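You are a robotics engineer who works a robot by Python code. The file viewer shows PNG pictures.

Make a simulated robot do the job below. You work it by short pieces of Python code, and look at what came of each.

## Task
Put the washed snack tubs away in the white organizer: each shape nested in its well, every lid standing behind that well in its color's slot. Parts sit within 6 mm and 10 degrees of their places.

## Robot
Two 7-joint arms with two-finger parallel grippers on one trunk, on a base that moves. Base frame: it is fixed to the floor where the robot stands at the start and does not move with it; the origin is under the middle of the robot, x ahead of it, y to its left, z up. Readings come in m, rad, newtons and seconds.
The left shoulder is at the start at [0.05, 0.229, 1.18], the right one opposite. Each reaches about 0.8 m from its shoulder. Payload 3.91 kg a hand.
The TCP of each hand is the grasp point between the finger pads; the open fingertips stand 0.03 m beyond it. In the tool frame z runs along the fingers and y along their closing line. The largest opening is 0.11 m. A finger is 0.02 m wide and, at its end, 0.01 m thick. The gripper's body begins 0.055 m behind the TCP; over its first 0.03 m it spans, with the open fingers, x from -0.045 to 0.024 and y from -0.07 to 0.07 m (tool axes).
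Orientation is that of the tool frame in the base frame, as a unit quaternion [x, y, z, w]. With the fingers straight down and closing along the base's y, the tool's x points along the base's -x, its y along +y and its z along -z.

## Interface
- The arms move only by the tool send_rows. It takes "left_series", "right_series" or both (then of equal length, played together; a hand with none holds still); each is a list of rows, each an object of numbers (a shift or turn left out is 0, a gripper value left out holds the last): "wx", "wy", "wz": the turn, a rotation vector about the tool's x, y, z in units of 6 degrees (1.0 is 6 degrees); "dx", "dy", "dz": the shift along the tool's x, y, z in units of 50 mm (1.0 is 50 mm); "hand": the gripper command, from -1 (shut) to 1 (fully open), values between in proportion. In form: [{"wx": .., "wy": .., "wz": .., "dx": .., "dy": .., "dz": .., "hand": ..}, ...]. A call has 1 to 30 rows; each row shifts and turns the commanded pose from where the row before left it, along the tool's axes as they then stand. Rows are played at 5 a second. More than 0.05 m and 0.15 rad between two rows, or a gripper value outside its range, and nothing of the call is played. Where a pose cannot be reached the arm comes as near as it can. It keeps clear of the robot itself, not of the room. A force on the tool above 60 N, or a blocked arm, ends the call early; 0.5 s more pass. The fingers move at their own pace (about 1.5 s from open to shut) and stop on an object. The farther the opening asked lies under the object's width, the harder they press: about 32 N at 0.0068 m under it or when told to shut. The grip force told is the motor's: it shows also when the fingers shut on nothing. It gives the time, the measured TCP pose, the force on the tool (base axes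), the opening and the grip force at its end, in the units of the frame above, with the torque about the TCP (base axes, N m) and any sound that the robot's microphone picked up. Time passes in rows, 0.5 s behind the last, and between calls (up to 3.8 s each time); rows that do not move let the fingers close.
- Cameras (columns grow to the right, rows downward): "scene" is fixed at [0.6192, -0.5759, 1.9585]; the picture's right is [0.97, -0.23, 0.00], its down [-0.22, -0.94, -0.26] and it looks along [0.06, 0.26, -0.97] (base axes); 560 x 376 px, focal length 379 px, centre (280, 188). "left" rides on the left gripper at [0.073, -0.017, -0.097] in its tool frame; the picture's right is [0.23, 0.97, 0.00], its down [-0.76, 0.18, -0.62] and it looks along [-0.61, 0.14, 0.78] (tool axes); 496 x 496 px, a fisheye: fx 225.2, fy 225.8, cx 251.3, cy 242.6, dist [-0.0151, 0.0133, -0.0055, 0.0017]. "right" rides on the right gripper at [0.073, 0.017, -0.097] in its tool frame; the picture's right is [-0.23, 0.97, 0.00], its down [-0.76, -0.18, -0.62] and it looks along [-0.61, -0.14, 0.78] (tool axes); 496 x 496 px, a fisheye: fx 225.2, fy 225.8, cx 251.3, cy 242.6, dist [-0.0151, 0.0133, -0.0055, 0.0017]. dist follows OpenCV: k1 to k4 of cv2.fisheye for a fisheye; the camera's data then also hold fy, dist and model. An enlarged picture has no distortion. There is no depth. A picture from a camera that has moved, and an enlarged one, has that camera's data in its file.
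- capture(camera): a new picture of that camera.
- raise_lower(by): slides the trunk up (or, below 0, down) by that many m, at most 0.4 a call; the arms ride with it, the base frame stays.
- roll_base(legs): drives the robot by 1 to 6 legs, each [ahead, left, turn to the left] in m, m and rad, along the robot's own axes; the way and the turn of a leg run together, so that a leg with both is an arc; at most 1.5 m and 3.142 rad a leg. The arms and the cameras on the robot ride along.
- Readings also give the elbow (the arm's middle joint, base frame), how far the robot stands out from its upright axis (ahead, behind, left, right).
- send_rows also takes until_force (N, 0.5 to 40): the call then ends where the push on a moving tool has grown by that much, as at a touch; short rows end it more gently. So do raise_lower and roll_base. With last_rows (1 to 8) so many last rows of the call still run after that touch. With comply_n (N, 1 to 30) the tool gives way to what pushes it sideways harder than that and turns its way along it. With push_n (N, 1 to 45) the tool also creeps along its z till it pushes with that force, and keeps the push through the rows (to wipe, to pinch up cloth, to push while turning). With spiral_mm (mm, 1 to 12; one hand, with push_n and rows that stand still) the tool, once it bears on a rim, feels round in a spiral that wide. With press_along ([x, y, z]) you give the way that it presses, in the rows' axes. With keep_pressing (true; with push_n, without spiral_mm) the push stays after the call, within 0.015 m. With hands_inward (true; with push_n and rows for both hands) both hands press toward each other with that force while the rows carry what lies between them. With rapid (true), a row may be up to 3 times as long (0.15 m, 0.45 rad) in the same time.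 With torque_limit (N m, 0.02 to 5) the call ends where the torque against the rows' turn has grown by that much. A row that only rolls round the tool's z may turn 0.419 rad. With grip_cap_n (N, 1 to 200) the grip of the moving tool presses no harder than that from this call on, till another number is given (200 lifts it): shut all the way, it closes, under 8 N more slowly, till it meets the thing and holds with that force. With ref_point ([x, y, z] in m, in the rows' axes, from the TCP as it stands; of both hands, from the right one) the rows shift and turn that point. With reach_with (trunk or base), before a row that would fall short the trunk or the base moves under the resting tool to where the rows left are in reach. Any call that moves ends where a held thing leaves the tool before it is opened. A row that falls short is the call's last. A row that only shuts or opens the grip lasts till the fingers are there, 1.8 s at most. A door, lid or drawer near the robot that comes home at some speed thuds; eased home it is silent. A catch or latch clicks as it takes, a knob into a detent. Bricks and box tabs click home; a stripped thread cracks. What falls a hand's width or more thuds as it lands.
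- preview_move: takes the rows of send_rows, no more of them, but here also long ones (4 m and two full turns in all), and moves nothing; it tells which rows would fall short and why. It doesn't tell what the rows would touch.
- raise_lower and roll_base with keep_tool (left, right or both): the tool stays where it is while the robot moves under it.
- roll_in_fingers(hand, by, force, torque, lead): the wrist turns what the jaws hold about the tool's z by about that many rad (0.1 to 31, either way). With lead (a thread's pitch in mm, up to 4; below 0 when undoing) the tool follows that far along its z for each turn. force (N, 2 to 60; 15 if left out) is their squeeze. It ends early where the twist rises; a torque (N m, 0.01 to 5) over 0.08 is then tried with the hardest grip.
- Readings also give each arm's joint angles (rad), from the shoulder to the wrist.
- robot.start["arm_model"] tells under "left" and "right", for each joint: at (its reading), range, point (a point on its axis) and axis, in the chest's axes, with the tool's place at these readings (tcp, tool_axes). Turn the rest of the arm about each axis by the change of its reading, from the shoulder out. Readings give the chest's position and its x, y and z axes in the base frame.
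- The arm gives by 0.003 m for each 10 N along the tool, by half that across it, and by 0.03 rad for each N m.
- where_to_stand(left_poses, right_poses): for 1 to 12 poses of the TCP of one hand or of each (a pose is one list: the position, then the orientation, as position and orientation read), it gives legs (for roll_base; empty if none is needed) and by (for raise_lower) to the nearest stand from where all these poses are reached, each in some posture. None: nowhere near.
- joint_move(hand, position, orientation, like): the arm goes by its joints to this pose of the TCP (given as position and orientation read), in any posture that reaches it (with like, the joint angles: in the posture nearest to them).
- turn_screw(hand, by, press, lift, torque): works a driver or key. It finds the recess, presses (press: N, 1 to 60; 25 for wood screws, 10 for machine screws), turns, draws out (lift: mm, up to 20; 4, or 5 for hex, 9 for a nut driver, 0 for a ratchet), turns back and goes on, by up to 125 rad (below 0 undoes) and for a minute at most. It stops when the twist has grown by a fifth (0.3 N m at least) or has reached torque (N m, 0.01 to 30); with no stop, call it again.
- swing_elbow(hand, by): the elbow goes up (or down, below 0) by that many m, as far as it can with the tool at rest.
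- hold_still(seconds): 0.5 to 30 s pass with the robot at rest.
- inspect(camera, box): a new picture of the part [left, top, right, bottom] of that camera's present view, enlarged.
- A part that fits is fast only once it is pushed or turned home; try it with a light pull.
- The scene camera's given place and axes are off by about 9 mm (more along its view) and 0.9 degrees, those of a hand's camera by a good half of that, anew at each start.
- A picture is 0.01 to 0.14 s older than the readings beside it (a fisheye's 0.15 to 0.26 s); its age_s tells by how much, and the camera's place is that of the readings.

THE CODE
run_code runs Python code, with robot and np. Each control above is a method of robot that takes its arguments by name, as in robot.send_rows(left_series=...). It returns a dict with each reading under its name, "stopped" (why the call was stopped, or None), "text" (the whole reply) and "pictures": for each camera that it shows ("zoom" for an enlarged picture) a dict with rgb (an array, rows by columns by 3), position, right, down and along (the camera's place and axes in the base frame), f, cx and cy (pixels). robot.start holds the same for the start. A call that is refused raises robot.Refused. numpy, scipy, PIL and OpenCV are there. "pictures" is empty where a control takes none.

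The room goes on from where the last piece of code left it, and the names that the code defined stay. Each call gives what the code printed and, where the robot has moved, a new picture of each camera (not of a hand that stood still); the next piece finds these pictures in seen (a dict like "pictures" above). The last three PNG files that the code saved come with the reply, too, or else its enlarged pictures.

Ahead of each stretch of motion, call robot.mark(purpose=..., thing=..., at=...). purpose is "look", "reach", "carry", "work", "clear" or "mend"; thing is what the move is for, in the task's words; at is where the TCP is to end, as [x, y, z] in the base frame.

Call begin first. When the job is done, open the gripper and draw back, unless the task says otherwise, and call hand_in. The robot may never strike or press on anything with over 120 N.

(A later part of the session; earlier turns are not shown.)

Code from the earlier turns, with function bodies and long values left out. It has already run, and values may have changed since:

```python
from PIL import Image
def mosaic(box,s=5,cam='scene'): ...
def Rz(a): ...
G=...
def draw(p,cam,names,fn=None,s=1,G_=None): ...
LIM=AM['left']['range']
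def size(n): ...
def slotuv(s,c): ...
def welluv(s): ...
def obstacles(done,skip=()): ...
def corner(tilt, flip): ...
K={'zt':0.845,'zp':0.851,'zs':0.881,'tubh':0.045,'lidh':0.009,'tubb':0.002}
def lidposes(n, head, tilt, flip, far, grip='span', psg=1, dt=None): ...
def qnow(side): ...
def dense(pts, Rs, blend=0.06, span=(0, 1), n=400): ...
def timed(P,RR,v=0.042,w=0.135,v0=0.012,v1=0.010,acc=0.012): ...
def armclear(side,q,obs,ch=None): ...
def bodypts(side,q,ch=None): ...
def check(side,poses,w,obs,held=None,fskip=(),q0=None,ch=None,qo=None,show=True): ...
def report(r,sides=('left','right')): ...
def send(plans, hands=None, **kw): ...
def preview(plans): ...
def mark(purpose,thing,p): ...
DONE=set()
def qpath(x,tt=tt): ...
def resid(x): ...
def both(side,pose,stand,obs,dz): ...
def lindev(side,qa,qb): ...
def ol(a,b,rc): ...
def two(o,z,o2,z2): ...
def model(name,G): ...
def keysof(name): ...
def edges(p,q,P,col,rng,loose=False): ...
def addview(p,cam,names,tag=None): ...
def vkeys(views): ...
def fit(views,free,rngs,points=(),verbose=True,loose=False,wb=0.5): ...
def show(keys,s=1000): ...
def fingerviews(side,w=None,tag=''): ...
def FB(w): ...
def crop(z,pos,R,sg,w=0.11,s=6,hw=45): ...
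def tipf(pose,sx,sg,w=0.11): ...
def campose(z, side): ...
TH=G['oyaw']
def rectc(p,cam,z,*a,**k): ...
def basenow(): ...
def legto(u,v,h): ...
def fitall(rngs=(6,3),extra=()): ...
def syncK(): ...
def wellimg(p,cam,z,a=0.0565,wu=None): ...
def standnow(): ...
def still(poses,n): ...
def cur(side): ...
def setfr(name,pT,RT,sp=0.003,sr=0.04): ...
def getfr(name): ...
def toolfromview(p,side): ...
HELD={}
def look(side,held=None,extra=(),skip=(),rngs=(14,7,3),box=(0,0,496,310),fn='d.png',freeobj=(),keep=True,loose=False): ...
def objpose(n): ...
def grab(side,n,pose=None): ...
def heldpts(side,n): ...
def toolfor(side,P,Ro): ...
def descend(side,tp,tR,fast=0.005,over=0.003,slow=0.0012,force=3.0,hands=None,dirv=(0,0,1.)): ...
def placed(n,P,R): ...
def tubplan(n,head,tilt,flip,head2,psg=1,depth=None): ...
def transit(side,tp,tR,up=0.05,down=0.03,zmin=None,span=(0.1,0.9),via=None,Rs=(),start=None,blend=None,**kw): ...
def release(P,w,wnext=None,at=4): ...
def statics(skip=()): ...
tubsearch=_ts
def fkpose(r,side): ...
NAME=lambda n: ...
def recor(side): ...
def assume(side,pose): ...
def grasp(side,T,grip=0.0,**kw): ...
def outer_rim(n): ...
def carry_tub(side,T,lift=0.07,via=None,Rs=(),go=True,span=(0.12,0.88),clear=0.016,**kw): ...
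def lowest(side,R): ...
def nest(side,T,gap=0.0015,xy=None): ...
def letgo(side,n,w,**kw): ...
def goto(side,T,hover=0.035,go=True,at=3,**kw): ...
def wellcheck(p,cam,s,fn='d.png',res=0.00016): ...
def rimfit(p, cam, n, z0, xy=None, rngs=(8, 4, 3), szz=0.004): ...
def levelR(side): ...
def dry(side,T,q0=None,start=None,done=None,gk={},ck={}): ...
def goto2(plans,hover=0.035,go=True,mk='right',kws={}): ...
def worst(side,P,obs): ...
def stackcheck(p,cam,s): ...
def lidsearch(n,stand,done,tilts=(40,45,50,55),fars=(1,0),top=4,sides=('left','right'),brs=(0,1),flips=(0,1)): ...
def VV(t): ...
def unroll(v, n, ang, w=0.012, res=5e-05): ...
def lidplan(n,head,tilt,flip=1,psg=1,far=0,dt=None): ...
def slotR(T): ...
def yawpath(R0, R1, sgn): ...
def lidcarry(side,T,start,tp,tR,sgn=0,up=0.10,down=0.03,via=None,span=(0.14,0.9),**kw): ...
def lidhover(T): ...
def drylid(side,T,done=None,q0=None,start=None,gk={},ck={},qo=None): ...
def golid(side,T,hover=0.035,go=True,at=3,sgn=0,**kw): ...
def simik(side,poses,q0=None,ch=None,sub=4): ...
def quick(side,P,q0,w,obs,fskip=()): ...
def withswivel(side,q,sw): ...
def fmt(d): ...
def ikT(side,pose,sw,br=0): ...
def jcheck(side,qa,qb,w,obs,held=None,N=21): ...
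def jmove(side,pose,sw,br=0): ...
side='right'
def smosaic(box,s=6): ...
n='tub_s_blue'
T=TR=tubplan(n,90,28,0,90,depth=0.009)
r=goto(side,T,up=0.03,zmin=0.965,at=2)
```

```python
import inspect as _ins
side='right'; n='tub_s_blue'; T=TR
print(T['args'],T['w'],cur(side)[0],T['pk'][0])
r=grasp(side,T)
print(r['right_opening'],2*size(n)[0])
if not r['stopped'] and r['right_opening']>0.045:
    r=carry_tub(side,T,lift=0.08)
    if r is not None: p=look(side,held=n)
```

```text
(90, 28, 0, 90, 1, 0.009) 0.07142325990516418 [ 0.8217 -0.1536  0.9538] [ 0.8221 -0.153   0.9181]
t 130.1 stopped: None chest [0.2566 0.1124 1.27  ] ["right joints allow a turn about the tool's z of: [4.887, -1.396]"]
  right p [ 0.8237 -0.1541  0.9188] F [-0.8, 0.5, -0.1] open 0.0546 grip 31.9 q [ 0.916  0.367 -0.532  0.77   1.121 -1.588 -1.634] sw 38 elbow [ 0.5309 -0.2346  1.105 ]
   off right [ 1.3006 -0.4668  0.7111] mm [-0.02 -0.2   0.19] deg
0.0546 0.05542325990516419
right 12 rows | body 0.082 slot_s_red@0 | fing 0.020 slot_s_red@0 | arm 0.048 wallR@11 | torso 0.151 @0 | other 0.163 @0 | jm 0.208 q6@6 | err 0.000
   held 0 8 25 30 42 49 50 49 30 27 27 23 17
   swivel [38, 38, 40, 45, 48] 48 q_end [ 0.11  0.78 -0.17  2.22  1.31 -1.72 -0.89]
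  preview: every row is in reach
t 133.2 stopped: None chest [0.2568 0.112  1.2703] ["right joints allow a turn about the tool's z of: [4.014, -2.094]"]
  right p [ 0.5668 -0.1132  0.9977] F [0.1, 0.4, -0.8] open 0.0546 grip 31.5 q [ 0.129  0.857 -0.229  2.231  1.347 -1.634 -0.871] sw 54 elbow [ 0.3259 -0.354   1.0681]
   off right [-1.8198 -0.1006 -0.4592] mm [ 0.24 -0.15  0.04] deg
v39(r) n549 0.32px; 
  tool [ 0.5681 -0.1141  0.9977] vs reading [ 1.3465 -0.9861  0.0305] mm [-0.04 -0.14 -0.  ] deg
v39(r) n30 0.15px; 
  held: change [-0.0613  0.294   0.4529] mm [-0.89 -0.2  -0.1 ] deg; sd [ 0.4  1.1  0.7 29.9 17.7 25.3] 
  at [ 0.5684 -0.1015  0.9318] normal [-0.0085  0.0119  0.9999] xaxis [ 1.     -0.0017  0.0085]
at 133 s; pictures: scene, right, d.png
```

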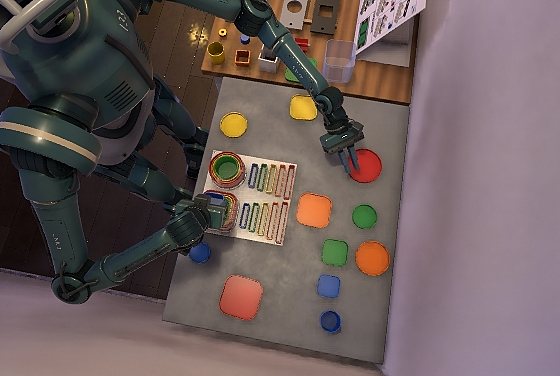

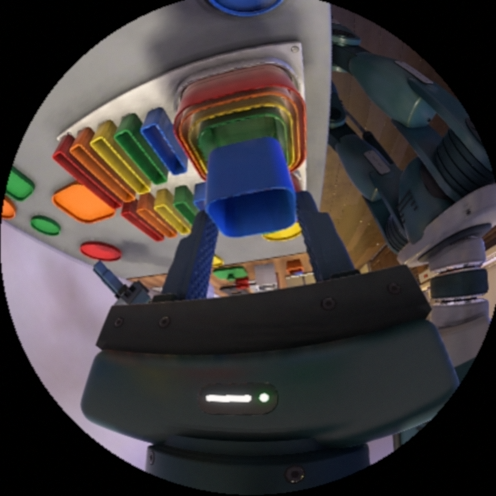

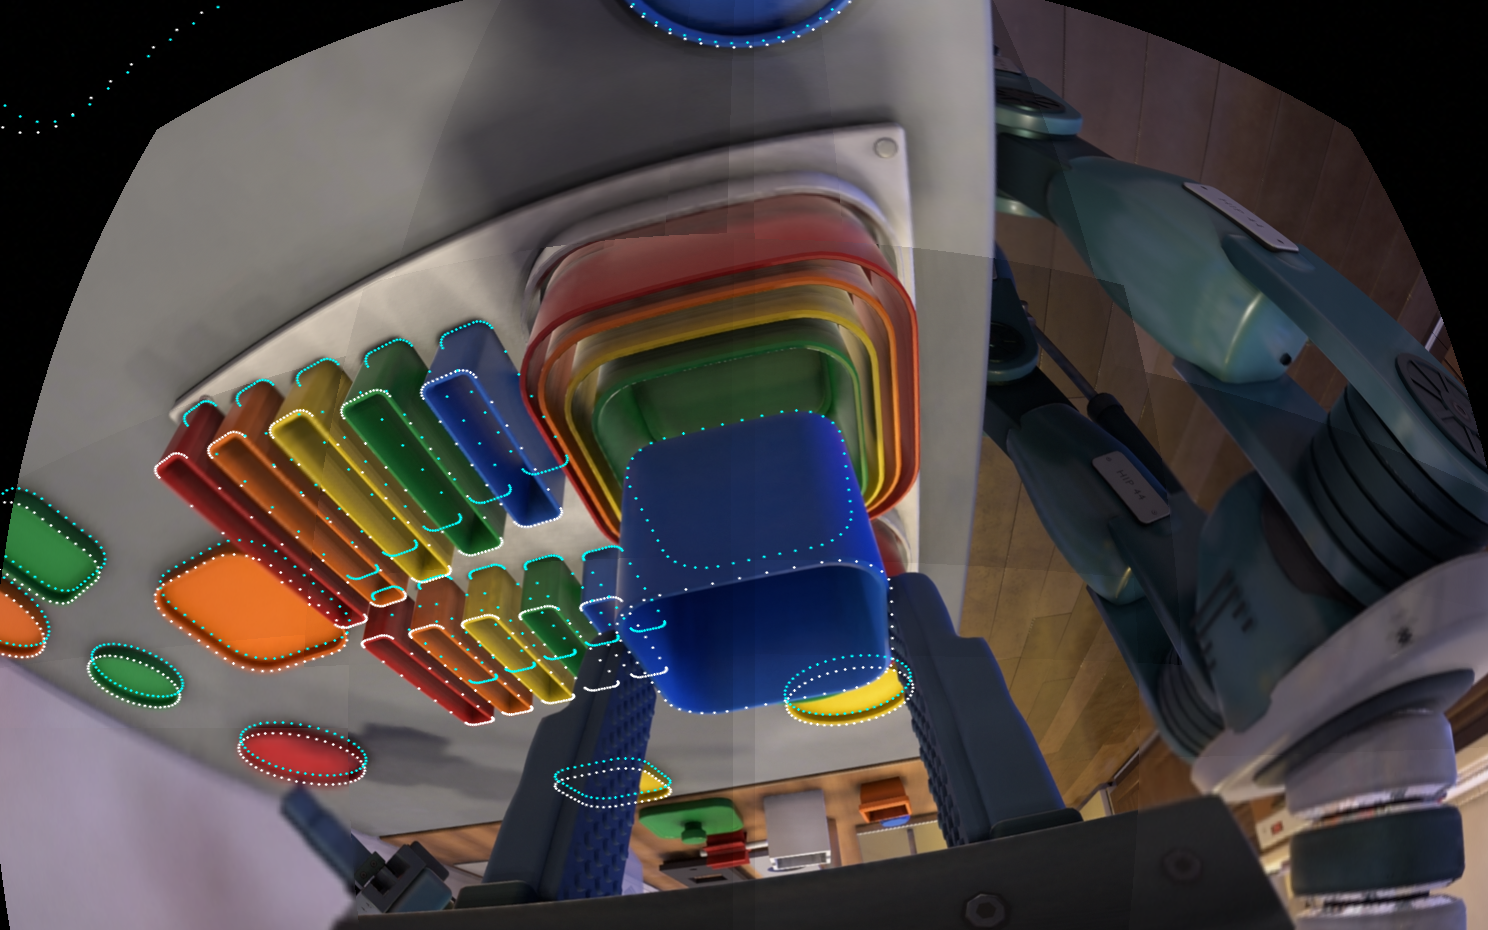

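```python
mark('carry',NAME(n),toolfor(side,np.r_[welluv('s'),K['zp']+0.02],T['Ro'])[0])
r=nest(side,T)
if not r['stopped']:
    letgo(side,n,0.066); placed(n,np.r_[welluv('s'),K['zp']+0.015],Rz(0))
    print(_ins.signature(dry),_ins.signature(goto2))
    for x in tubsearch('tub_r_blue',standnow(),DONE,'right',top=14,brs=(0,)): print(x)
```

```text
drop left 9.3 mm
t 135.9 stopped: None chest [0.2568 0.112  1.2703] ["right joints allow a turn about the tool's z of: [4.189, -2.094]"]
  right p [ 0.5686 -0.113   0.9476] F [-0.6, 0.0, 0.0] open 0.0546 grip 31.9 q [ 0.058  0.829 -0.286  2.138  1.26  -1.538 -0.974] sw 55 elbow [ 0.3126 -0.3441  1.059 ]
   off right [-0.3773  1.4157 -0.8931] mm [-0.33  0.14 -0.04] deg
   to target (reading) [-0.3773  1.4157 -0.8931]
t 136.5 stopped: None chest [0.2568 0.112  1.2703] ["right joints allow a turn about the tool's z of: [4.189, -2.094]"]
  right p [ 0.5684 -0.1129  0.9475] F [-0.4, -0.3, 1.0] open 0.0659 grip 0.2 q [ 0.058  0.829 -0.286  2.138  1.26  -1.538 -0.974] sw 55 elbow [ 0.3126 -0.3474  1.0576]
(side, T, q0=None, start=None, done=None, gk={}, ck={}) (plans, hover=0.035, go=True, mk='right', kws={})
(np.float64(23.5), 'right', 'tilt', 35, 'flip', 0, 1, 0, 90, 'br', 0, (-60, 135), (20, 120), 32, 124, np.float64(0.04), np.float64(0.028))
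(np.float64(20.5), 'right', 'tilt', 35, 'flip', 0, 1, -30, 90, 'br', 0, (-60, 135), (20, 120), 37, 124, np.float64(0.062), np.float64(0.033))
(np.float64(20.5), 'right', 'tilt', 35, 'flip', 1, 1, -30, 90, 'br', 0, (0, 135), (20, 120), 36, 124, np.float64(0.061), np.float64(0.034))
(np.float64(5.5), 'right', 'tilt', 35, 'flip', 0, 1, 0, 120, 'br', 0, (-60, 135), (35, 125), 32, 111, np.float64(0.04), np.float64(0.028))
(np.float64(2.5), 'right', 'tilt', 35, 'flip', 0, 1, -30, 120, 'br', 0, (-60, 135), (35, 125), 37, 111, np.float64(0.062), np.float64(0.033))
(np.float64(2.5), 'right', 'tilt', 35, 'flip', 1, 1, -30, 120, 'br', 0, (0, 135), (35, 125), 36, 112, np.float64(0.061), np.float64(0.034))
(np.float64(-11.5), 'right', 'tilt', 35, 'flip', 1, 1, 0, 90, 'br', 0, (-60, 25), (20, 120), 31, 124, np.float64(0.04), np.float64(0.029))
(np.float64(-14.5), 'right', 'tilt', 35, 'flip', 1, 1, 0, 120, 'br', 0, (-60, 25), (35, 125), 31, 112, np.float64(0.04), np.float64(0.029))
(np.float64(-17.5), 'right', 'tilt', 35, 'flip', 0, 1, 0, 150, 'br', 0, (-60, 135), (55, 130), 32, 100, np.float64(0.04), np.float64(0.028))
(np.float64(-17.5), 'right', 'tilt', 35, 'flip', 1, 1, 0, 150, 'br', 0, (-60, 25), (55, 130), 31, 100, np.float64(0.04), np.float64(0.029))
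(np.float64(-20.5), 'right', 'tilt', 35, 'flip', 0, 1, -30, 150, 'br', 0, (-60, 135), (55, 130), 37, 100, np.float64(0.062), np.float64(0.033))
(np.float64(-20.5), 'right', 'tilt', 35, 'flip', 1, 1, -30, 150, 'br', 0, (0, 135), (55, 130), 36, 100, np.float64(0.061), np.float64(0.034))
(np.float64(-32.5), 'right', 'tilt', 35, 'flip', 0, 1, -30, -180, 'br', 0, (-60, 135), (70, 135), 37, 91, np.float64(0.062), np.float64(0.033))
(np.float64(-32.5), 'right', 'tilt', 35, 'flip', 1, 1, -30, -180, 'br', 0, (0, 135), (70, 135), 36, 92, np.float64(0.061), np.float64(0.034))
at 137 s; pictures: scene, right
```

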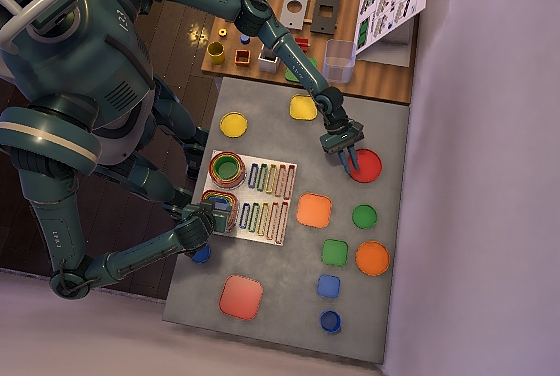

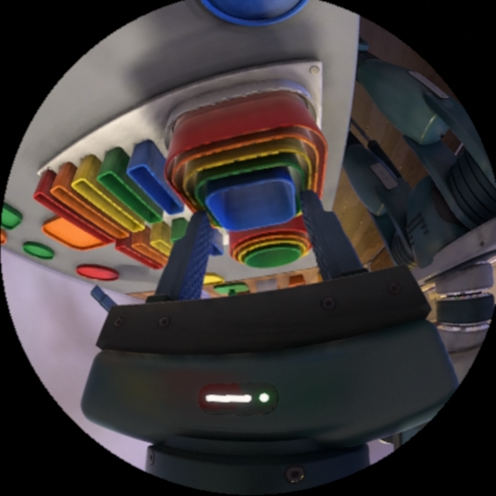

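```python
for a in [(0,35,0,80),(-15,35,0,75),(0,30,0,70),(10,35,0,70),(-30,35,0,60)]:
    print(a); T=tubplan('tub_r_blue',*a,depth=0.0095)
    try: dry('right',T,gk=dict(up=0.05))
    except Exception as e: print('err',e)
```

```text
(0, 35, 0, 80)
right 20 rows | body 0.040 wallR@20 | fing 0.003 tub_s_green@0 | arm 0.031 wallR@3 | torso 0.158 @14 | other 0.253 @12 | jm 0.341 q4@2 | err 0.000
   swivel [55, 54, 50, 46, 40, 33, 28] 27 q_end [ 0.93  0.41 -0.26  0.57  0.65 -0.91 -0.35]
right 20 rows | body 0.040 wallR@0 | fing 0.003 tub_r_green@20 | arm 0.063 wallR@2 | torso 0.128 @20 | other 0.193 @15 | jm 0.177 q4@18 | err 0.000
   swivel [27, 28, 34, 39, 42, 41, 38] 39 q_end [ 0.12  0.59 -0.54  2.23  0.96 -1.44 -0.6 ]
(-15, 35, 0, 75)
right 21 rows | body 0.049 wallR@20 | fing 0.003 tub_s_green@0 | arm 0.031 wallR@3 | torso 0.152 @15 | other 0.247 @13 | jm 0.340 q4@2 | err 0.000
   swivel [55, 54, 50, 46, 40, 34, 27, 26] 26 q_end [ 0.89  0.38 -0.26  0.67  0.4  -0.92  0.08]
right 21 rows | body 0.049 wallR@0 | fing 0.003 tub_r_green@21 | arm 0.075 wallR@13 | torso 0.127 @21 | other 0.197 @16 | jm 0.143 q4@19 | err 0.000
   swivel [26, 27, 32, 37, 40, 41, 38, 38] 38 q_end [ 0.09  0.59 -0.54  2.26  0.89 -1.41 -0.51]
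(0, 30, 0, 70)
right 20 rows | body 0.040 wallR@20 | fing 0.003 tub_s_green@0 | arm 0.031 wallR@3 | torso 0.162 @14 | other 0.254 @12 | jm 0.341 q4@2 | err 0.000
   swivel [55, 54, 50, 46, 41, 34, 29] 27 q_end [ 1.05  0.38 -0.31  0.38  0.65 -0.93 -0.38]
right 19 rows | body 0.040 wallR@0 | fing 0.003 tub_r_green@19 | arm 0.063 wallR@2 | torso 0.128 @19 | other 0.203 @14 | jm 0.120 q4@17 | err 0.000
   swivel [27, 29, 35, 40, 42, 40, 37] 38 q_end [ 0.14  0.58 -0.62  2.29  0.79 -1.48 -0.34]
(10, 35, 0, 70)
right 18 rows | body 0.024 wallR@18 | fing 0.003 tub_s_green@0 | arm 0.031 wallR@3 | torso 0.162 @0 | other 0.259 @11 | jm 0.340 q4@18 | err 0.000
   swivel [55, 54, 50, 44, 38, 29, 26] 26 q_end [ 1.02  0.41 -0.25  0.38  0.81 -0.9  -0.69]
right 20 rows | body 0.024 wallR@0 | fing 0.003 tub_r_green@20 | arm 0.041 wallR@2 | torso 0.126 @20 | other 0.201 @15 | jm 0.111 q4@18 | err 0.000
   swivel [26, 28, 35, 39, 42, 41, 37] 38 q_end [ 0.06  0.59 -0.55  2.29  0.83 -1.39 -0.41]
(-30, 35, 0, 60)
right 23 rows | body 0.062 wallR@22 | fing 0.003 tub_s_green@0 | arm 0.031 wallR@3 | torso 0.145 @17 | other 0.241 @13 | jm 0.341 q4@2 | err 0.000
   swivel [55, 54, 50, 46, 41, 35, 28, 24] 24 q_end [ 0.91  0.32 -0.27  0.64  0.16 -0.96  0.45]
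right 21 rows | body 0.062 tub_s_blue@21 | fing 0.003 tub_r_green@21 | arm 0.084 wallR@14 | torso 0.122 @21 | other 0.198 @10 | jm 0.053 q4@19 | err 0.000
   swivel [24, 25, 29, 34, 38, 39, 36, 35] 35 q_end [ 0.01  0.57 -0.56  2.34  0.67 -1.37 -0.23]
at 137 s; pictures: none, as the robot has not moved
```

```python
n='tub_r_blue'; T=TR=tubplan(n,-10,35,0,85,depth=0.0095)
dry('right',T,gk=dict(up=0.05))
r=goto('right',T,up=0.05)
if r is not None: p=look('right',freeobj=[n,'lid_s_blue'])
```

```text
right 21 rows | body 0.045 wallR@21 | fing 0.003 tub_s_green@0 | arm 0.031 wallR@3 | torso 0.154 @15 | other 0.249 @13 | jm 0.341 q4@2 | err 0.000
   swivel [55, 54, 50, 46, 41, 34, 28, 27] 27 q_end [ 0.89  0.39 -0.26  0.65  0.48 -0.91 -0.06]
right 21 rows | body 0.045 wallR@0 | fing 0.003 tub_r_green@21 | arm 0.073 wallR@13 | torso 0.129 @21 | other 0.190 @16 | jm 0.213 q4@19 | err 0.000
   swivel [27, 27, 33, 38, 41, 42, 39, 39] 39 q_end [ 0.15  0.58 -0.54  2.2   1.02 -1.47 -0.68]
right 20 rows | body 0.045 wallR@20 | fing 0.003 tub_s_green@0 | arm 0.031 wallR@3 | torso 0.154 @15 | other 0.249 @13 | jm 0.341 q4@2 | err 0.000
   swivel [55, 54, 50, 46, 41, 34, 28] 27 q_end [ 0.89  0.42 -0.26  0.77  0.48 -1.03 -0.02]
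  preview: every row is in reach
t 141.2 stopped: None chest [0.2559 0.1111 1.2705] ["right joints allow a turn about the tool's z of: [3.491, -3.142]"]
  right p [ 0.9194 -0.3374  0.9506] F [0.3, -0.2, 0.8] open 0.0713 grip 0.1 q [ 0.887  0.421 -0.264  0.771  0.478 -1.023 -0.019] sw 28 elbow [ 0.5189 -0.2523  1.1057]
   off right [-0.3922  2.6606 -1.0286] mm [-0.19 -0.08  0.24] deg
v40(r) n323 0.21px; 
  tool [ 0.9196 -0.3371  0.9511] vs reading [0.2143 0.3112 0.4977] mm [0.14 0.2  0.13] deg
at 141 s; pictures: scene, right, d.png
```

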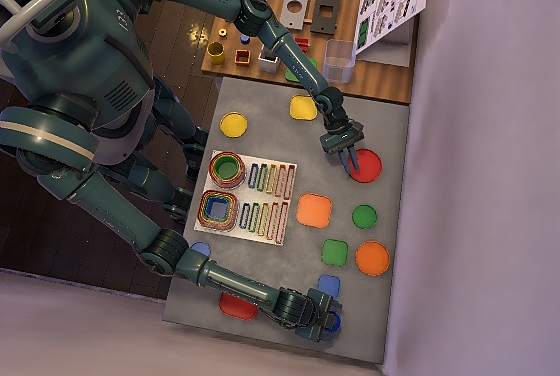

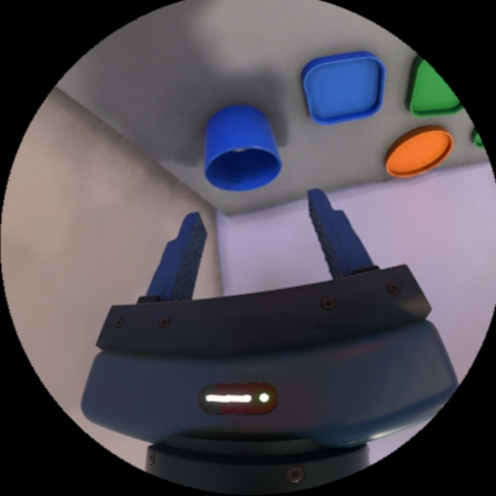

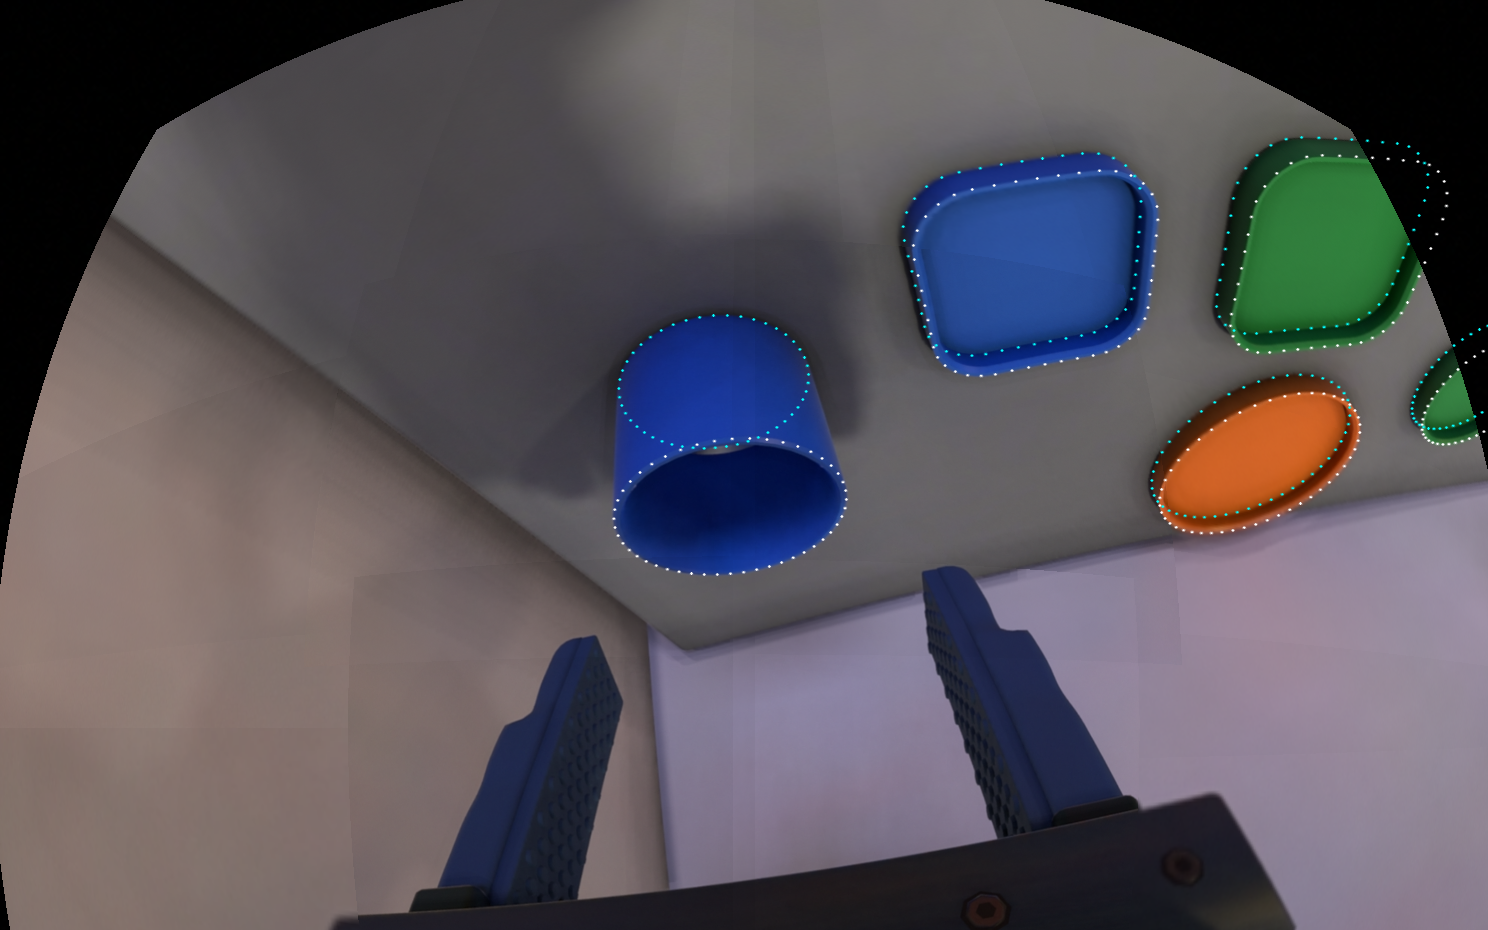

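```python
r=grasp(side,T)
print(r['right_opening'],2*size(n)[0])
if not r['stopped'] and r['right_opening']>0.045:
    r=carry_tub(side,T,lift=0.09)
    if r is not None: p=look(side,held=n)
```

```text
t 143.6 stopped: None chest [0.2559 0.1111 1.2705] ["right joints allow a turn about the tool's z of: [3.491, -3.142]"]
  right p [ 0.919  -0.3421  0.9182] F [0.2, -0.1, 0.7] open 0.0544 grip 31.7 q [ 0.897  0.394 -0.262  0.634  0.483 -0.909 -0.063] sw 27 elbow [ 0.5256 -0.2465  1.1021]
   off right [-0.6492 -1.6791  1.5714] mm [-0.08  0.16 -0.2 ] deg
0.0544 0.05542325990516419
right 21 rows | body 0.045 wallR@0 | fing 0.034 lid_s_blue@0 | arm 0.073 wallR@13 | torso 0.132 @21 | other 0.188 @17 | jm 0.231 q4@20 | err 0.000
   held 0 8 24 49 73 82 82 83 88 68 57 57 57 57 57 49 37 31 29 27 23 17
   swivel [27, 27, 32, 37, 40, 42, 40, 38] 38 q_end [ 0.24  0.57 -0.51  2.28  1.09 -1.59 -0.57]
  preview: every row is in reach
t 148.5 stopped: None chest [0.2573 0.1118 1.2693] ["right joints allow a turn about the tool's z of: [3.84, -2.618]"]
  right p [0.5704 0.0108 0.9965] F [-0.3, -1.0, -0.8] open 0.0544 grip 31.7 q [ 0.243  0.562 -0.506  2.278  1.077 -1.597 -0.567] sw 38 elbow [ 0.365  -0.2825  1.016 ]
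   off right [ 2.8268  0.861  -0.1989] mm [-0.33 -0.23 -0.47] deg
v41(r) n435 0.40px; 
  tool [0.5707 0.0096 0.9959] vs reading [ 0.3401 -1.2813 -0.5547] mm [0.05 0.11 0.03] deg
v41(r) n14 0.26px; 
  held: change [-1.4111  0.5781  0.9314] mm [ 1.26 -1.87  0.  ] deg; sd [ 1.3  0.4  0.4 19.1 23. ] 
  at [0.5716 0.0209 0.9319] normal [ 0.0224 -0.026   0.9994] xaxis [-0.0792  0.9965  0.0277]
at 149 s; pictures: scene, right, d.png
```

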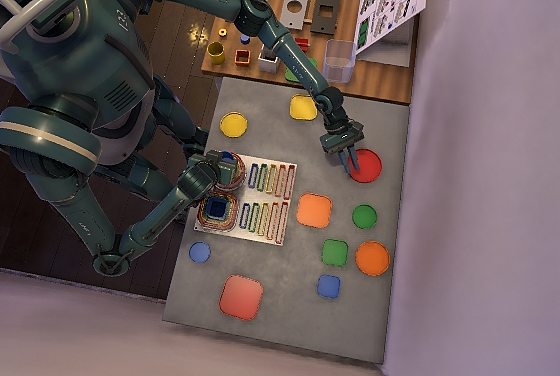

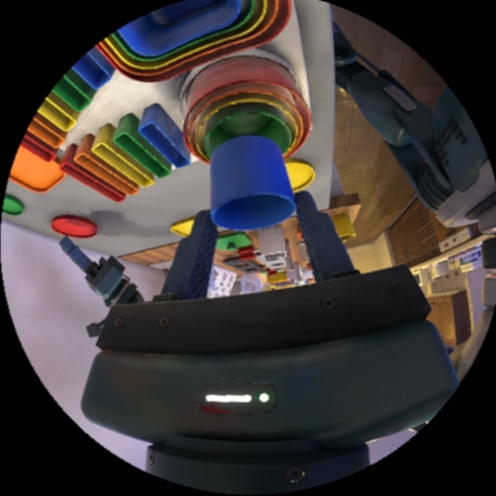

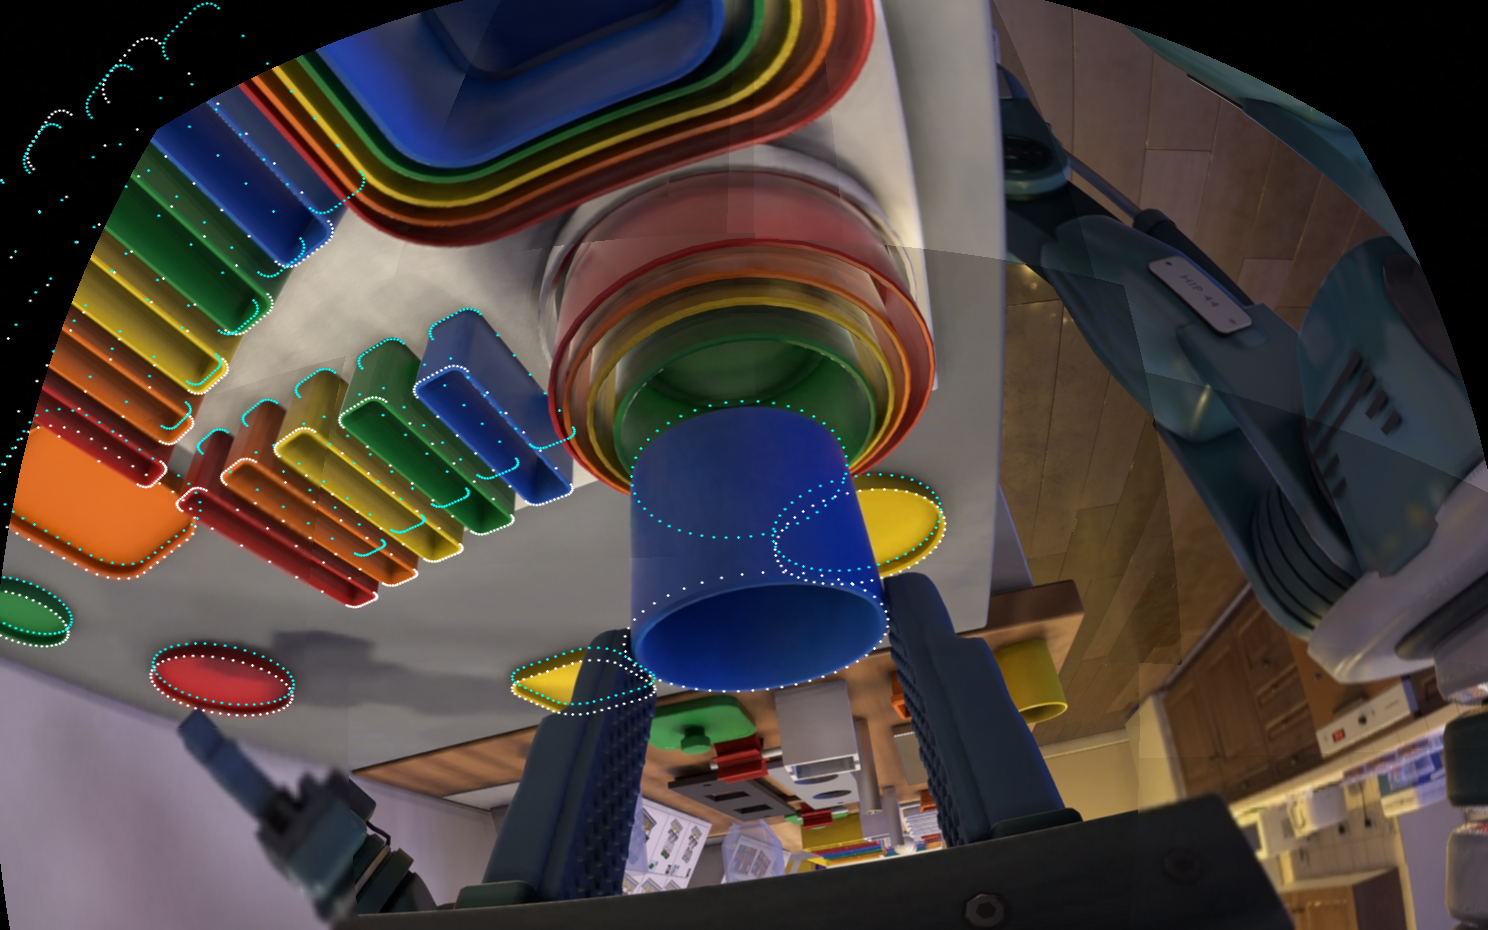

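```python
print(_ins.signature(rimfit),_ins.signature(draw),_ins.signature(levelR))
Hfit=HELD[side]; grab(side,n,T['pk']); pt,Rt=cur(side); po,Ro=HELD[side]
hn=n+'_nom'; ks=setfr(hn,pt+Rt@po,Rt@Ro); print(getfr(hn))
fit([(p,side,[hn])],ks,(7,4,3),loose=True); print(getfr(hn)); print(np.array([fit.sd[k] for k in ks])*1000)
draw(p,side,[hn],'d.png')
```

```text
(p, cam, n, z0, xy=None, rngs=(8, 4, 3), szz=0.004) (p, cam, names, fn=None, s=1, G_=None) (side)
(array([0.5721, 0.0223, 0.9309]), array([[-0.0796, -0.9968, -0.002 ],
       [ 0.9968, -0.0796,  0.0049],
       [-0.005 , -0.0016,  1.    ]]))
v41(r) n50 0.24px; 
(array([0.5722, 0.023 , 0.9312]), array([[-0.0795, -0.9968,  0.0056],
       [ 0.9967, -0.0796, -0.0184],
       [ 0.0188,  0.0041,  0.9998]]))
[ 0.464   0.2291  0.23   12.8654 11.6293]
at 149 s; pictures: d.png
```

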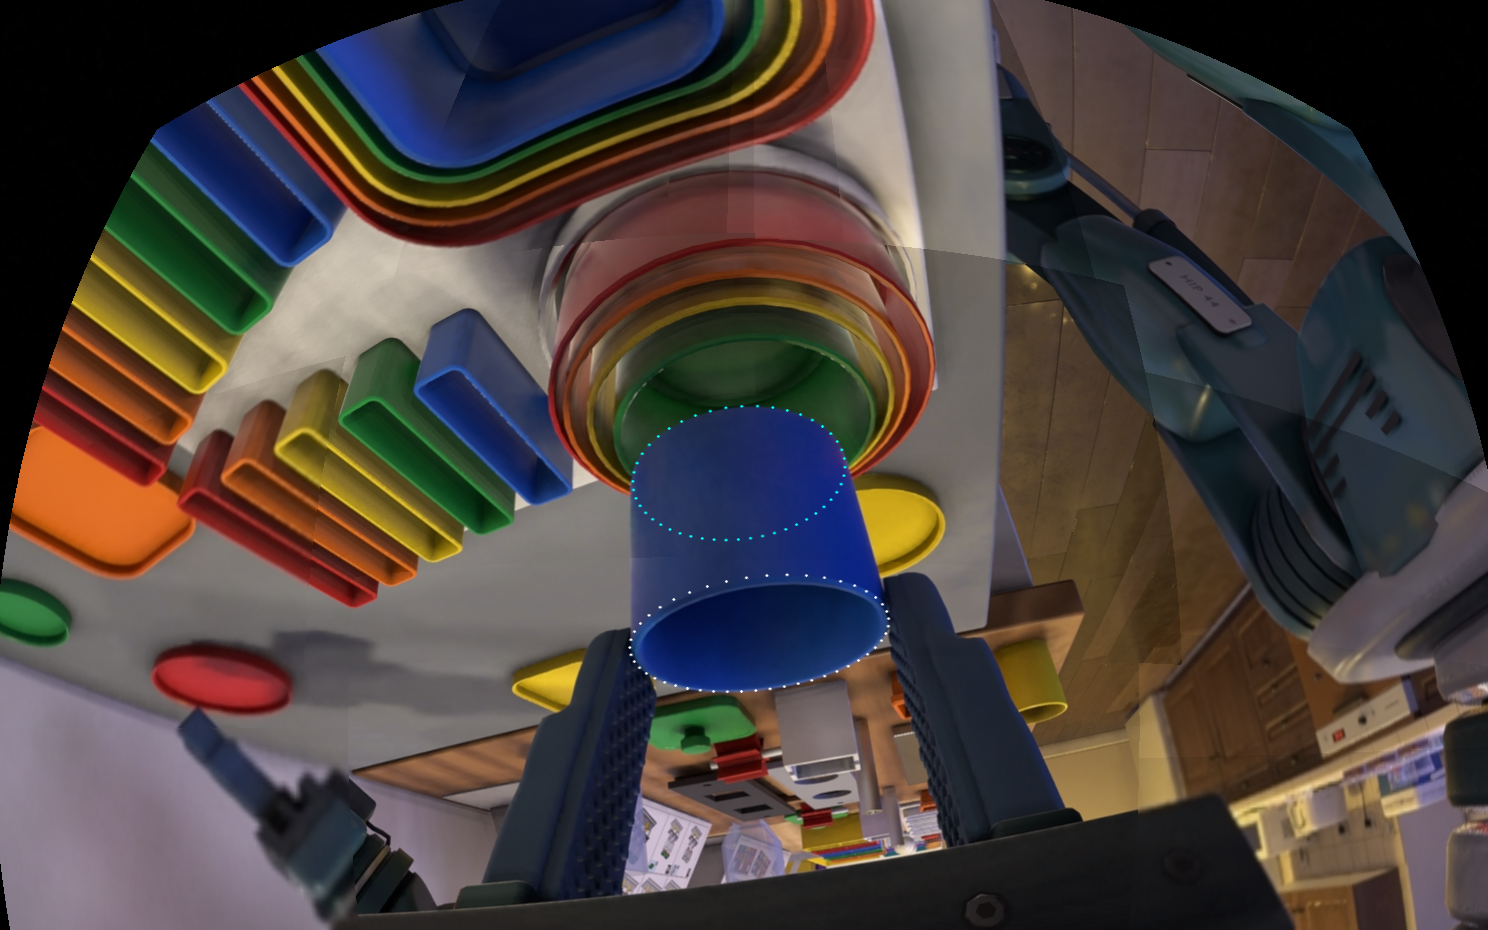

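```python
mark('carry',NAME(n),toolfor(side,np.r_[welluv('r'),K['zp']+0.02],T['Ro'])[0])
r=nest(side,T)
if not r['stopped']:
    letgo(side,n,0.066); placed(n,np.r_[welluv('r'),K['zp']+0.015],Rz(0))
import dis
for nm in ['lid_s_green','lid_s_blue','lid_r_blue']:
    print(nm)
    for x in lidsearch(nm,standnow(),DONE,tilts=(45,50,55),sides=('right',),brs=(0,1),flips=(1,))[:6]: print('  ',x)
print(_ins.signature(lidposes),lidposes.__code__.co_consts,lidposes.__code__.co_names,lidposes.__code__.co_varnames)
```

```text
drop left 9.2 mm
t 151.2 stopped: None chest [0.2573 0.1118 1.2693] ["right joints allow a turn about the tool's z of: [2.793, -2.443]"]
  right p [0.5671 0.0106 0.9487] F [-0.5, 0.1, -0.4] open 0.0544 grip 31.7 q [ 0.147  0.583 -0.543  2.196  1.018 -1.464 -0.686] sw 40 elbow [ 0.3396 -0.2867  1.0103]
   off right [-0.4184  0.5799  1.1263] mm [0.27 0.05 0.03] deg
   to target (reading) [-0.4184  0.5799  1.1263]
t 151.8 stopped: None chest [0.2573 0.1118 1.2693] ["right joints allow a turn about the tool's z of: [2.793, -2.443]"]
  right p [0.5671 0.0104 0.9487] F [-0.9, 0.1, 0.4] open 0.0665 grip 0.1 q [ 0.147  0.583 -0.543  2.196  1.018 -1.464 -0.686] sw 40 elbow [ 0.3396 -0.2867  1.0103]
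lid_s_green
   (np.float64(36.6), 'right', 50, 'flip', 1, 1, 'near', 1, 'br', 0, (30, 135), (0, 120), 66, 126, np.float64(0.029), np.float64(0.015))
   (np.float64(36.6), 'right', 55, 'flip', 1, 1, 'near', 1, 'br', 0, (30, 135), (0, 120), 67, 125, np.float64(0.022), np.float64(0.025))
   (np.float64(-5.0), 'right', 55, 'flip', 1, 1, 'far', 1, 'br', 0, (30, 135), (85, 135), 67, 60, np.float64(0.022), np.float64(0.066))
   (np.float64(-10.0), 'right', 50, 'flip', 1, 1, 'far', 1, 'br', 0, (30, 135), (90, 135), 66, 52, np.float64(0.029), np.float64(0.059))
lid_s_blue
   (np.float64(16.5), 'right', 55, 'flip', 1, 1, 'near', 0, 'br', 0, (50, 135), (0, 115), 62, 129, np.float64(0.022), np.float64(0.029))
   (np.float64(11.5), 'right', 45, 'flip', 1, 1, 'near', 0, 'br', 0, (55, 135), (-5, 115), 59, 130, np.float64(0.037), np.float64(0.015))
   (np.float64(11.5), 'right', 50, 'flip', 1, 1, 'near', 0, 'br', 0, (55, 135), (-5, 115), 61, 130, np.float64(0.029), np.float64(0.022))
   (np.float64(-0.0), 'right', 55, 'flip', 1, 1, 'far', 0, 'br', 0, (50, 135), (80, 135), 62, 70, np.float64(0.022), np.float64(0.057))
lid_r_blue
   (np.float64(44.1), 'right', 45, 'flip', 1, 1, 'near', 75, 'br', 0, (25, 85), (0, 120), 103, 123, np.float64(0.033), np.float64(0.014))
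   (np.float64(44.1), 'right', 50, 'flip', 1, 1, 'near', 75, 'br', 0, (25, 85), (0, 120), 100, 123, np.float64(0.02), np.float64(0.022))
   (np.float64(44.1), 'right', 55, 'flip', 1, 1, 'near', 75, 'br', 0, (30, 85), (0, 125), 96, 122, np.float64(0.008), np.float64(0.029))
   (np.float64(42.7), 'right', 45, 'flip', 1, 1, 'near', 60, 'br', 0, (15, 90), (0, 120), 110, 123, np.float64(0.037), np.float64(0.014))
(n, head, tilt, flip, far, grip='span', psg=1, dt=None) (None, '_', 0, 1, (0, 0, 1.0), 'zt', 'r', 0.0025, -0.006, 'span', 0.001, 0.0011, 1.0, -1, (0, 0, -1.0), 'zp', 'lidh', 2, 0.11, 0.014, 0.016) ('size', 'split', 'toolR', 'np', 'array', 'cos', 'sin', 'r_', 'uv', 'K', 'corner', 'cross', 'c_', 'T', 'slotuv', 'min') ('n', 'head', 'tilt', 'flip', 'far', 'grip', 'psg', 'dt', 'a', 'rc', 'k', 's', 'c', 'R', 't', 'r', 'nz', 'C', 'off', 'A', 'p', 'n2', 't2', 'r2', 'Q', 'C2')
at 152 s; pictures: scene, right
```

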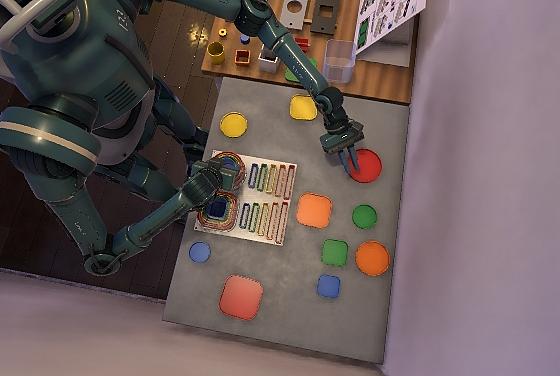

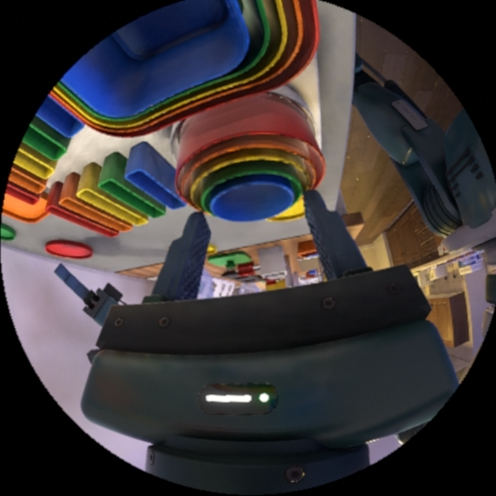

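```python
print(LIM)
for nm,a in [('lid_s_green',(1,55)),('lid_s_blue',(0,52)),('lid_r_blue',(75,48))]:
    T=lidplan(nm,*a); P,Ro=objpose(nm); p,R=T['pk']
    print(nm,'w',T['w'],'corner rel lid',Ro.T@(p+R@corner(np.radians(a[1]),1)-P),'tcp rel',Ro.T@(p-P),'pl',T['pl'][0],T['pl'][1][:,2],T['pl'][1][:,0])
    print('  lid origin at place',T['pl'][0]+T['pl'][1]@R.T@(P-p),slotuv(*nm.split('_')[1:]),'\n',slotR(T))
    for sg in (1,-1):
        for sg2 in (1,-1):
            print('sgn',sg,sg2); drylid('right',T,gk=dict(sgn=sg),ck=dict(sgn=sg2))
```

```text
-25, -31, -32] -31 q_end [ 0.51 -0.27  0.5   1.17  0.08 -0.69  2.47]
right 30 rows | body 0.022 table@0 | fing 0.002 table@0 | arm 0.039 tub_s_blue@0 | torso 0.027 @6 | other 0.125 @1 | jm -1.136 q7@22 | err 0.192
   held 0 8 25 48 62 72 78 81 82 80 77 74 69 64 59 53 45 39 35 31 31 31 32 33 35 37 37 31 18 10 -5
   swivel [-31, -32, -32, -37, -50, -98, -97, -95, -123, -118, -113] -113 q_end [ 1.54 -0.37  2.32  2.17 -0.59 -1.55  3.88]
sgn 1 -1
right 38 rows | body 0.010 slot_s_yellow@22 | fing 0.007 tub_r_yellow@0 | arm 0.029 tub_s_blue@26 | torso -0.009 @30 | other 0.104 @31 | jm 0.031 q2@34 | err 0.000
   swivel [39, 39, 36, 32, 27, 22, 16, 11, 5, -7, -25, -31, -32] -31 q_end [ 0.51 -0.27  0.5   1.17  0.08 -0.69  2.47]
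right 30 rows | body 0.022 table@0 | fing 0.002 table@0 | arm 0.039 tub_s_blue@0 | torso 0.037 @3 | other 0.125 @1 | jm 0.089 q2@3 | err 0.000
   held 0 8 25 48 63 74 80 80 78 74 71 68 66 63 59 52 45 38 34 31 31 31 32 33 35 37 37 31 18 10 -5
   swivel [-31, -32, -22, -11, -1, 9, 18, 28, 36, 42, 43] 43 q_end [ 0.08  0.64 -0.59  2.19  0.17 -1.37  0.75]
sgn -1 1
right 23 rows | body 0.022 table@23 | fing 0.007 tub_r_yellow@0 | arm 0.055 slot_s_red@23 | torso 0.129 @0 | other 0.103 @17 | jm 0.274 q4@2 | err 0.000
   swivel [39, 40, 45, 50, 56, 62, 67, 70] 68 q_end [ 0.77  0.56 -1.11  1.17  0.17 -0.53 -2.14]
right 30 rows | body 0.022 table@0 | fing 0.002 table@0 | arm 0.055 slot_s_red@0 | torso 0.019 @30 | other 0.125 @1 | jm 0.230 q4@28 | err 0.000
   held 0 8 25 48 62 72 78 81 82 80 77 74 69 64 59 53 45 39 35 31 31 31 32 33 35 37 37 31 18 10 -5
   swivel [68, 70, 62, 54, 46, 37, 27, 18, 7, 0, -1] -1 q_end [-0.16  0.01 -0.12  2.19 -0.05 -1.42  0.05]
sgn -1 -1
right 23 rows | body 0.022 table@23 | fing 0.007 tub_r_yellow@0 | arm 0.055 slot_s_red@23 | torso 0.129 @0 | other 0.103 @17 | jm 0.274 q4@2 | err 0.000
   swivel [39, 40, 45, 50, 56, 62, 67, 70] 68 q_end [ 0.77  0.56 -1.11  1.17  0.17 -0.53 -2.14]
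right 30 rows | body 0.022 table@0 | fing 0.002 table@0 | arm 0.020 wallR@24 | torso 0.158 @0 | other 0.125 @1 | jm 0.034 q7@13 | err 0.140
   held 0 8 25 48 63 74 80 80 78 74 71 68 66 63 59 52 45 38 34 31 31 31 32 33 35 37 37 31 18 10 -5
   swivel [68, 70, 79, 86, 103, 123, 129, 130, 110, 112, 113] 113 q_end [ 1.54  0.8  -2.31  2.19 -2.81  1.07 -1.26]
lid_s_blue w 0.07537132607203652 corner rel lid [-0.006  0.     0.001] tcp rel [-0.0226  0.      0.028 ] pl [ 0.6226 -0.101   0.9119] [ 0.6157 -0.     -0.788 ] [-0.788  -0.     -0.6157]
  lid origin at place [ 0.6506 -0.101   0.8893] [ 0.6463 -0.101 ] 
 [[-0. -0. -1.]
 [-0. -1.  0.]
 [-1.  0.  0.]]
sgn 1 1
right 38 rows | body 0.021 slot_s_yellow@25 | fing 0.005 tub_r_green@0 | arm 0.047 tub_s_blue@31 | torso 0.035 @30 | other 0.171 @28 | jm 0.228 q2@33 | err 0.000
   swivel [39, 40, 38, 35, 31, 26, 22, 18, 15, 5, -10, -21, -23] -22 q_end [ 0.58 -0.07  0.54  1.07  0.2  -0.79  2.42]
right 30 rows | body 0.022 tub_s_blue@30 | fing -0.000 tub_s_red@30 | arm 0.049 tub_s_blue@0 | torso 0.041 @8 | other 0.219 @7 | jm -0.741 q7@19 | err 0.212
   held 0 8 25 51 72 84 89 88 86 83 80 78 73 65 59 54 46 40 36 34 34 35 35 36 38 39 38 32 18 10 -5
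   swivel [-22, -23, -33, -42, -68, -84, -89, -130, -126, -129, -107] -107 q_end [ 1.46 -0.35  2.44  2.48 -0.33 -1.89  3.39]
sgn 1 -1
right 38 rows | body 0.021 slot_s_yellow@25 | fing 0.005 tub_r_green@0 | arm 0.047 tub_s_blue@31 | torso 0.035 @30 | other 0.171 @28 | jm 0.228 q2@33 | err 0.000
   swivel [39, 40, 38, 35, 31, 26, 22, 18, 15, 5, -10, -21, -23] -22 q_end [ 0.58 -0.07  0.54  1.07  0.2  -0.79  2.42]
right 30 rows | body 0.022 tub_s_blue@30 | fing -0.000 tub_s_red@30 | arm 0.049 tub_s_blue@0 | torso 0.070 @8 | other 0.191 @21 | jm 0.138 q4@27 | err 0.000
   held 0 8 25 51 69 78 81 81 79 78 79 78 74 64 55 48 42 37 35 34 34 35 35 36 38 39 38 32 18 10 -5
   swivel [-22, -23, -14, -4, 5, 15, 25, 34, 42, 44, 44] 44 q_end [-0.03  0.69 -0.61  2.26  0.06 -1.29  0.82]
sgn -1 1
right 23 rows | body 0.026 table@23 | fing 0.005 tub_r_green@0 | arm 0.041 wallR@17 | torso 0.129 @0 | other 0.153 @12 | jm 0.272 q4@2 | err 0.000
   swivel [39, 40, 47, 52, 58, 63, 68, 71] 71 q_end [ 0.76  0.66 -1.01  1.07  0.54 -0.44 -2.54]
right 30 rows | body 0.022 tub_s_blue@30 | fing -0.000 tub_s_red@30 | arm 0.047 wallR@6 | torso 0.018 @28 | other 0.213 @24 | jm 0.138 q4@27 | err 0.000
   held 0 8 25 51 72 84 89 88 86 83 80 78 73 65 59 54 46 40 36 34 34 35 35 36 38 39 38 32 18 10 -5
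   swivel [71, 71, 64, 57, 50, 41, 31, 20, 9, -1, -1] -1 q_end [-0.3   0.02 -0.12  2.26 -0.06 -1.29  0.05]
sgn -1 -1
right 23 rows | body 0.026 table@23 | fing 0.005 tub_r_green@0 | arm 0.041 wallR@17 | torso 0.129 @0 | other 0.153 @12 | jm 0.272 q4@2 | err 0.000
   swivel [39, 40, 47, 52, 58, 63, 68, 71] 71 q_end [ 0.76  0.66 -1.01  1.07  0.54 -0.44 -2.54]
right 30 rows | body 0.022 tub_s_blue@30 | fing -0.000 tub_s_red@30 | arm -0.009 wallR@25 | torso 0.168 @0 | other 0.181 @20 | jm 0.036 q7@13 | err 0.189
   held 0 8 25 51 69 78 81 81 79 78 79 78 74 64 55 48 42 37 35 34 34 35 35 36 38 39 38 32 18 10 -5
   swivel [71, 71, 78, 90, 108, 124, 126, 128, 127, 126, 126] 126 q_end [ 1.72  1.06 -2.52  1.86 -1.33 -0.04 -2.97]
lid_r_blue w 0.07537132607203652 corner rel lid [0.0006 0.0024 0.001 ] tcp rel [-0.0031 -0.0117  0.0291] pl [0.6216 0.023  0.9015] [ 0.6691 -0.     -0.7431] [-0.7431 -0.     -0.6691]
  lid origin at place [0.6506 0.023  0.8893] [0.6464 0.023 ] 
 [[-0.      0.     -1.    ]
 [ 0.9659 -0.2588  0.    ]
 [-0.2588 -0.9659 -0.    ]]
sgn 1 1
right 31 rows | body 0.025 wallR@31 | fing -0.002 tub_s_blue@15 | arm 0.030 wallR@30 | torso 0.124 @31 | other 0.201 @2 | jm 0.242 q4@4 | err 0.000
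   swivel [39, 40, 41, 42, 43, 43, 44, 45, 47, 49, 50] 50 q_end [-0.37  0.58  0.36  1.77  1.49 -1.56  1.58]
right 36 rows | body 0.008 tub_r_blue@36 | fing -0.004 slot_r_blue@36 | arm 0.024 wallR@5 | torso -0.099 @35 | other 0.179 @34 | jm 0.030 q7@31 | err 0.034
   held 0 8 26 43 44 48 53 55 54 50 45 40 34 29 24 21 21 21 22 23 23 23 24 26 29 32 34 36 37 38 35 32 28 24 18 10 -5
   swivel [50, 50, 46, 42, 38, 53, 73, 62, 34, 3, -22, -33, -37] -37 q_end [-0.46 -0.37 -0.26  2.16  2.83  1.01  2.97]
sgn 1 -1
right 31 rows | body 0.025 wallR@31 | fing -0.002 tub_s_blue@15 | arm 0.030 wallR@30 | torso 0.124 @31 | other 0.201 @2 | jm 0.242 q4@4 | err 0.000
   swivel [39, 40, 41, 42, 43, 43, 44, 45, 47, 49, 50] 50 q_end [-0.37  0.58  0.36  1.77  1.49 -1.56  1.58]
right 23 rows | body 0.008 tub_r_blue@23 | fing -0.004 slot_r_blue@23 | arm 0.030 wallR@2 | torso 0.071 @23 | other 0.165 @21 | jm 0.067 q4@15 | err 0.000
   held 0 9 26 43 46 45 39 31 22 15 10 8 6 6 5 8 14 22 29 27 24 18 10 -5
   swivel [50, 50, 50, 51, 49, 45, 40, 37] 37 q_end [ 0.29  0.47 -1.15  2.11 -0.2  -1.48  1.15]
sgn -1 1
right 29 rows | body 0.025 wallR@29 | fing 0.001 tub_s_blue@14 | arm -0.046 wallR@19 | torso 0.129 @0 | other 0.201 @2 | jm 0.067 q7@17 | err 0.138
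   swivel [39, 41, 50, 60, 70, 81, 103, 114, 119, 121] 122 q_end [ 1.59  1.38 -2.48  2.13  0.54 -0.09 -2.94]
right 36 rows | body 0.008 tub_r_blue@36 | fing -0.004 slot_r_blue@36 | arm -0.046 wallR@10 | torso 0.035 @36 | other 0.165 @34 | jm 0.030 q5@32 | err 0.137
   held 0 8 26 43 44 48 53 55 54 50 45 40 34 29 24 21 21 21 22 23 23 23 24 26 29 32 34 36 37 38 35 32 28 24 18 10 -5
   swivel [122, 121, 123, 125, 128, 128, 123, 107, 82, 60, 34, 9, 9] 9 q_end [-0.07  0.23 -0.76  2.11  2.77  1.35 -2.41]
sgn -1 -1
right 29 rows | body 0.025 wallR@29 | fing 0.001 tub_s_blue@14 | arm -0.046 wallR@19 | torso 0.129 @0 | other 0.201 @2 | jm 0.067 q7@17 | err 0.138
   swivel [39, 41, 50, 60, 70, 81, 103, 114, 119, 121] 122 q_end [ 1.59  1.38 -2.48  2.13  0.54 -0.09 -2.94]
right 23 rows | body 0.008 tub_r_blue@23 | fing -0.004 slot_r_blue@23 | arm -0.045 wallR@4 | torso 0.207 @12 | other 0.257 @12 | jm -0.291 q7@23 | err 0.262
   held 0 9 26 43 46 45 39 31 22 15 10 8 6 6 5 8 14 22 29 27 24 18 10 -5
   swivel [122, 121, 121, 123, 124, 125, 117, 117] 118 q_end [ 1.71  1.33 -2.48  2.11 -1.23  0.03 -3.29]
at 152 s; pictures: none, as the robot has not moved
```

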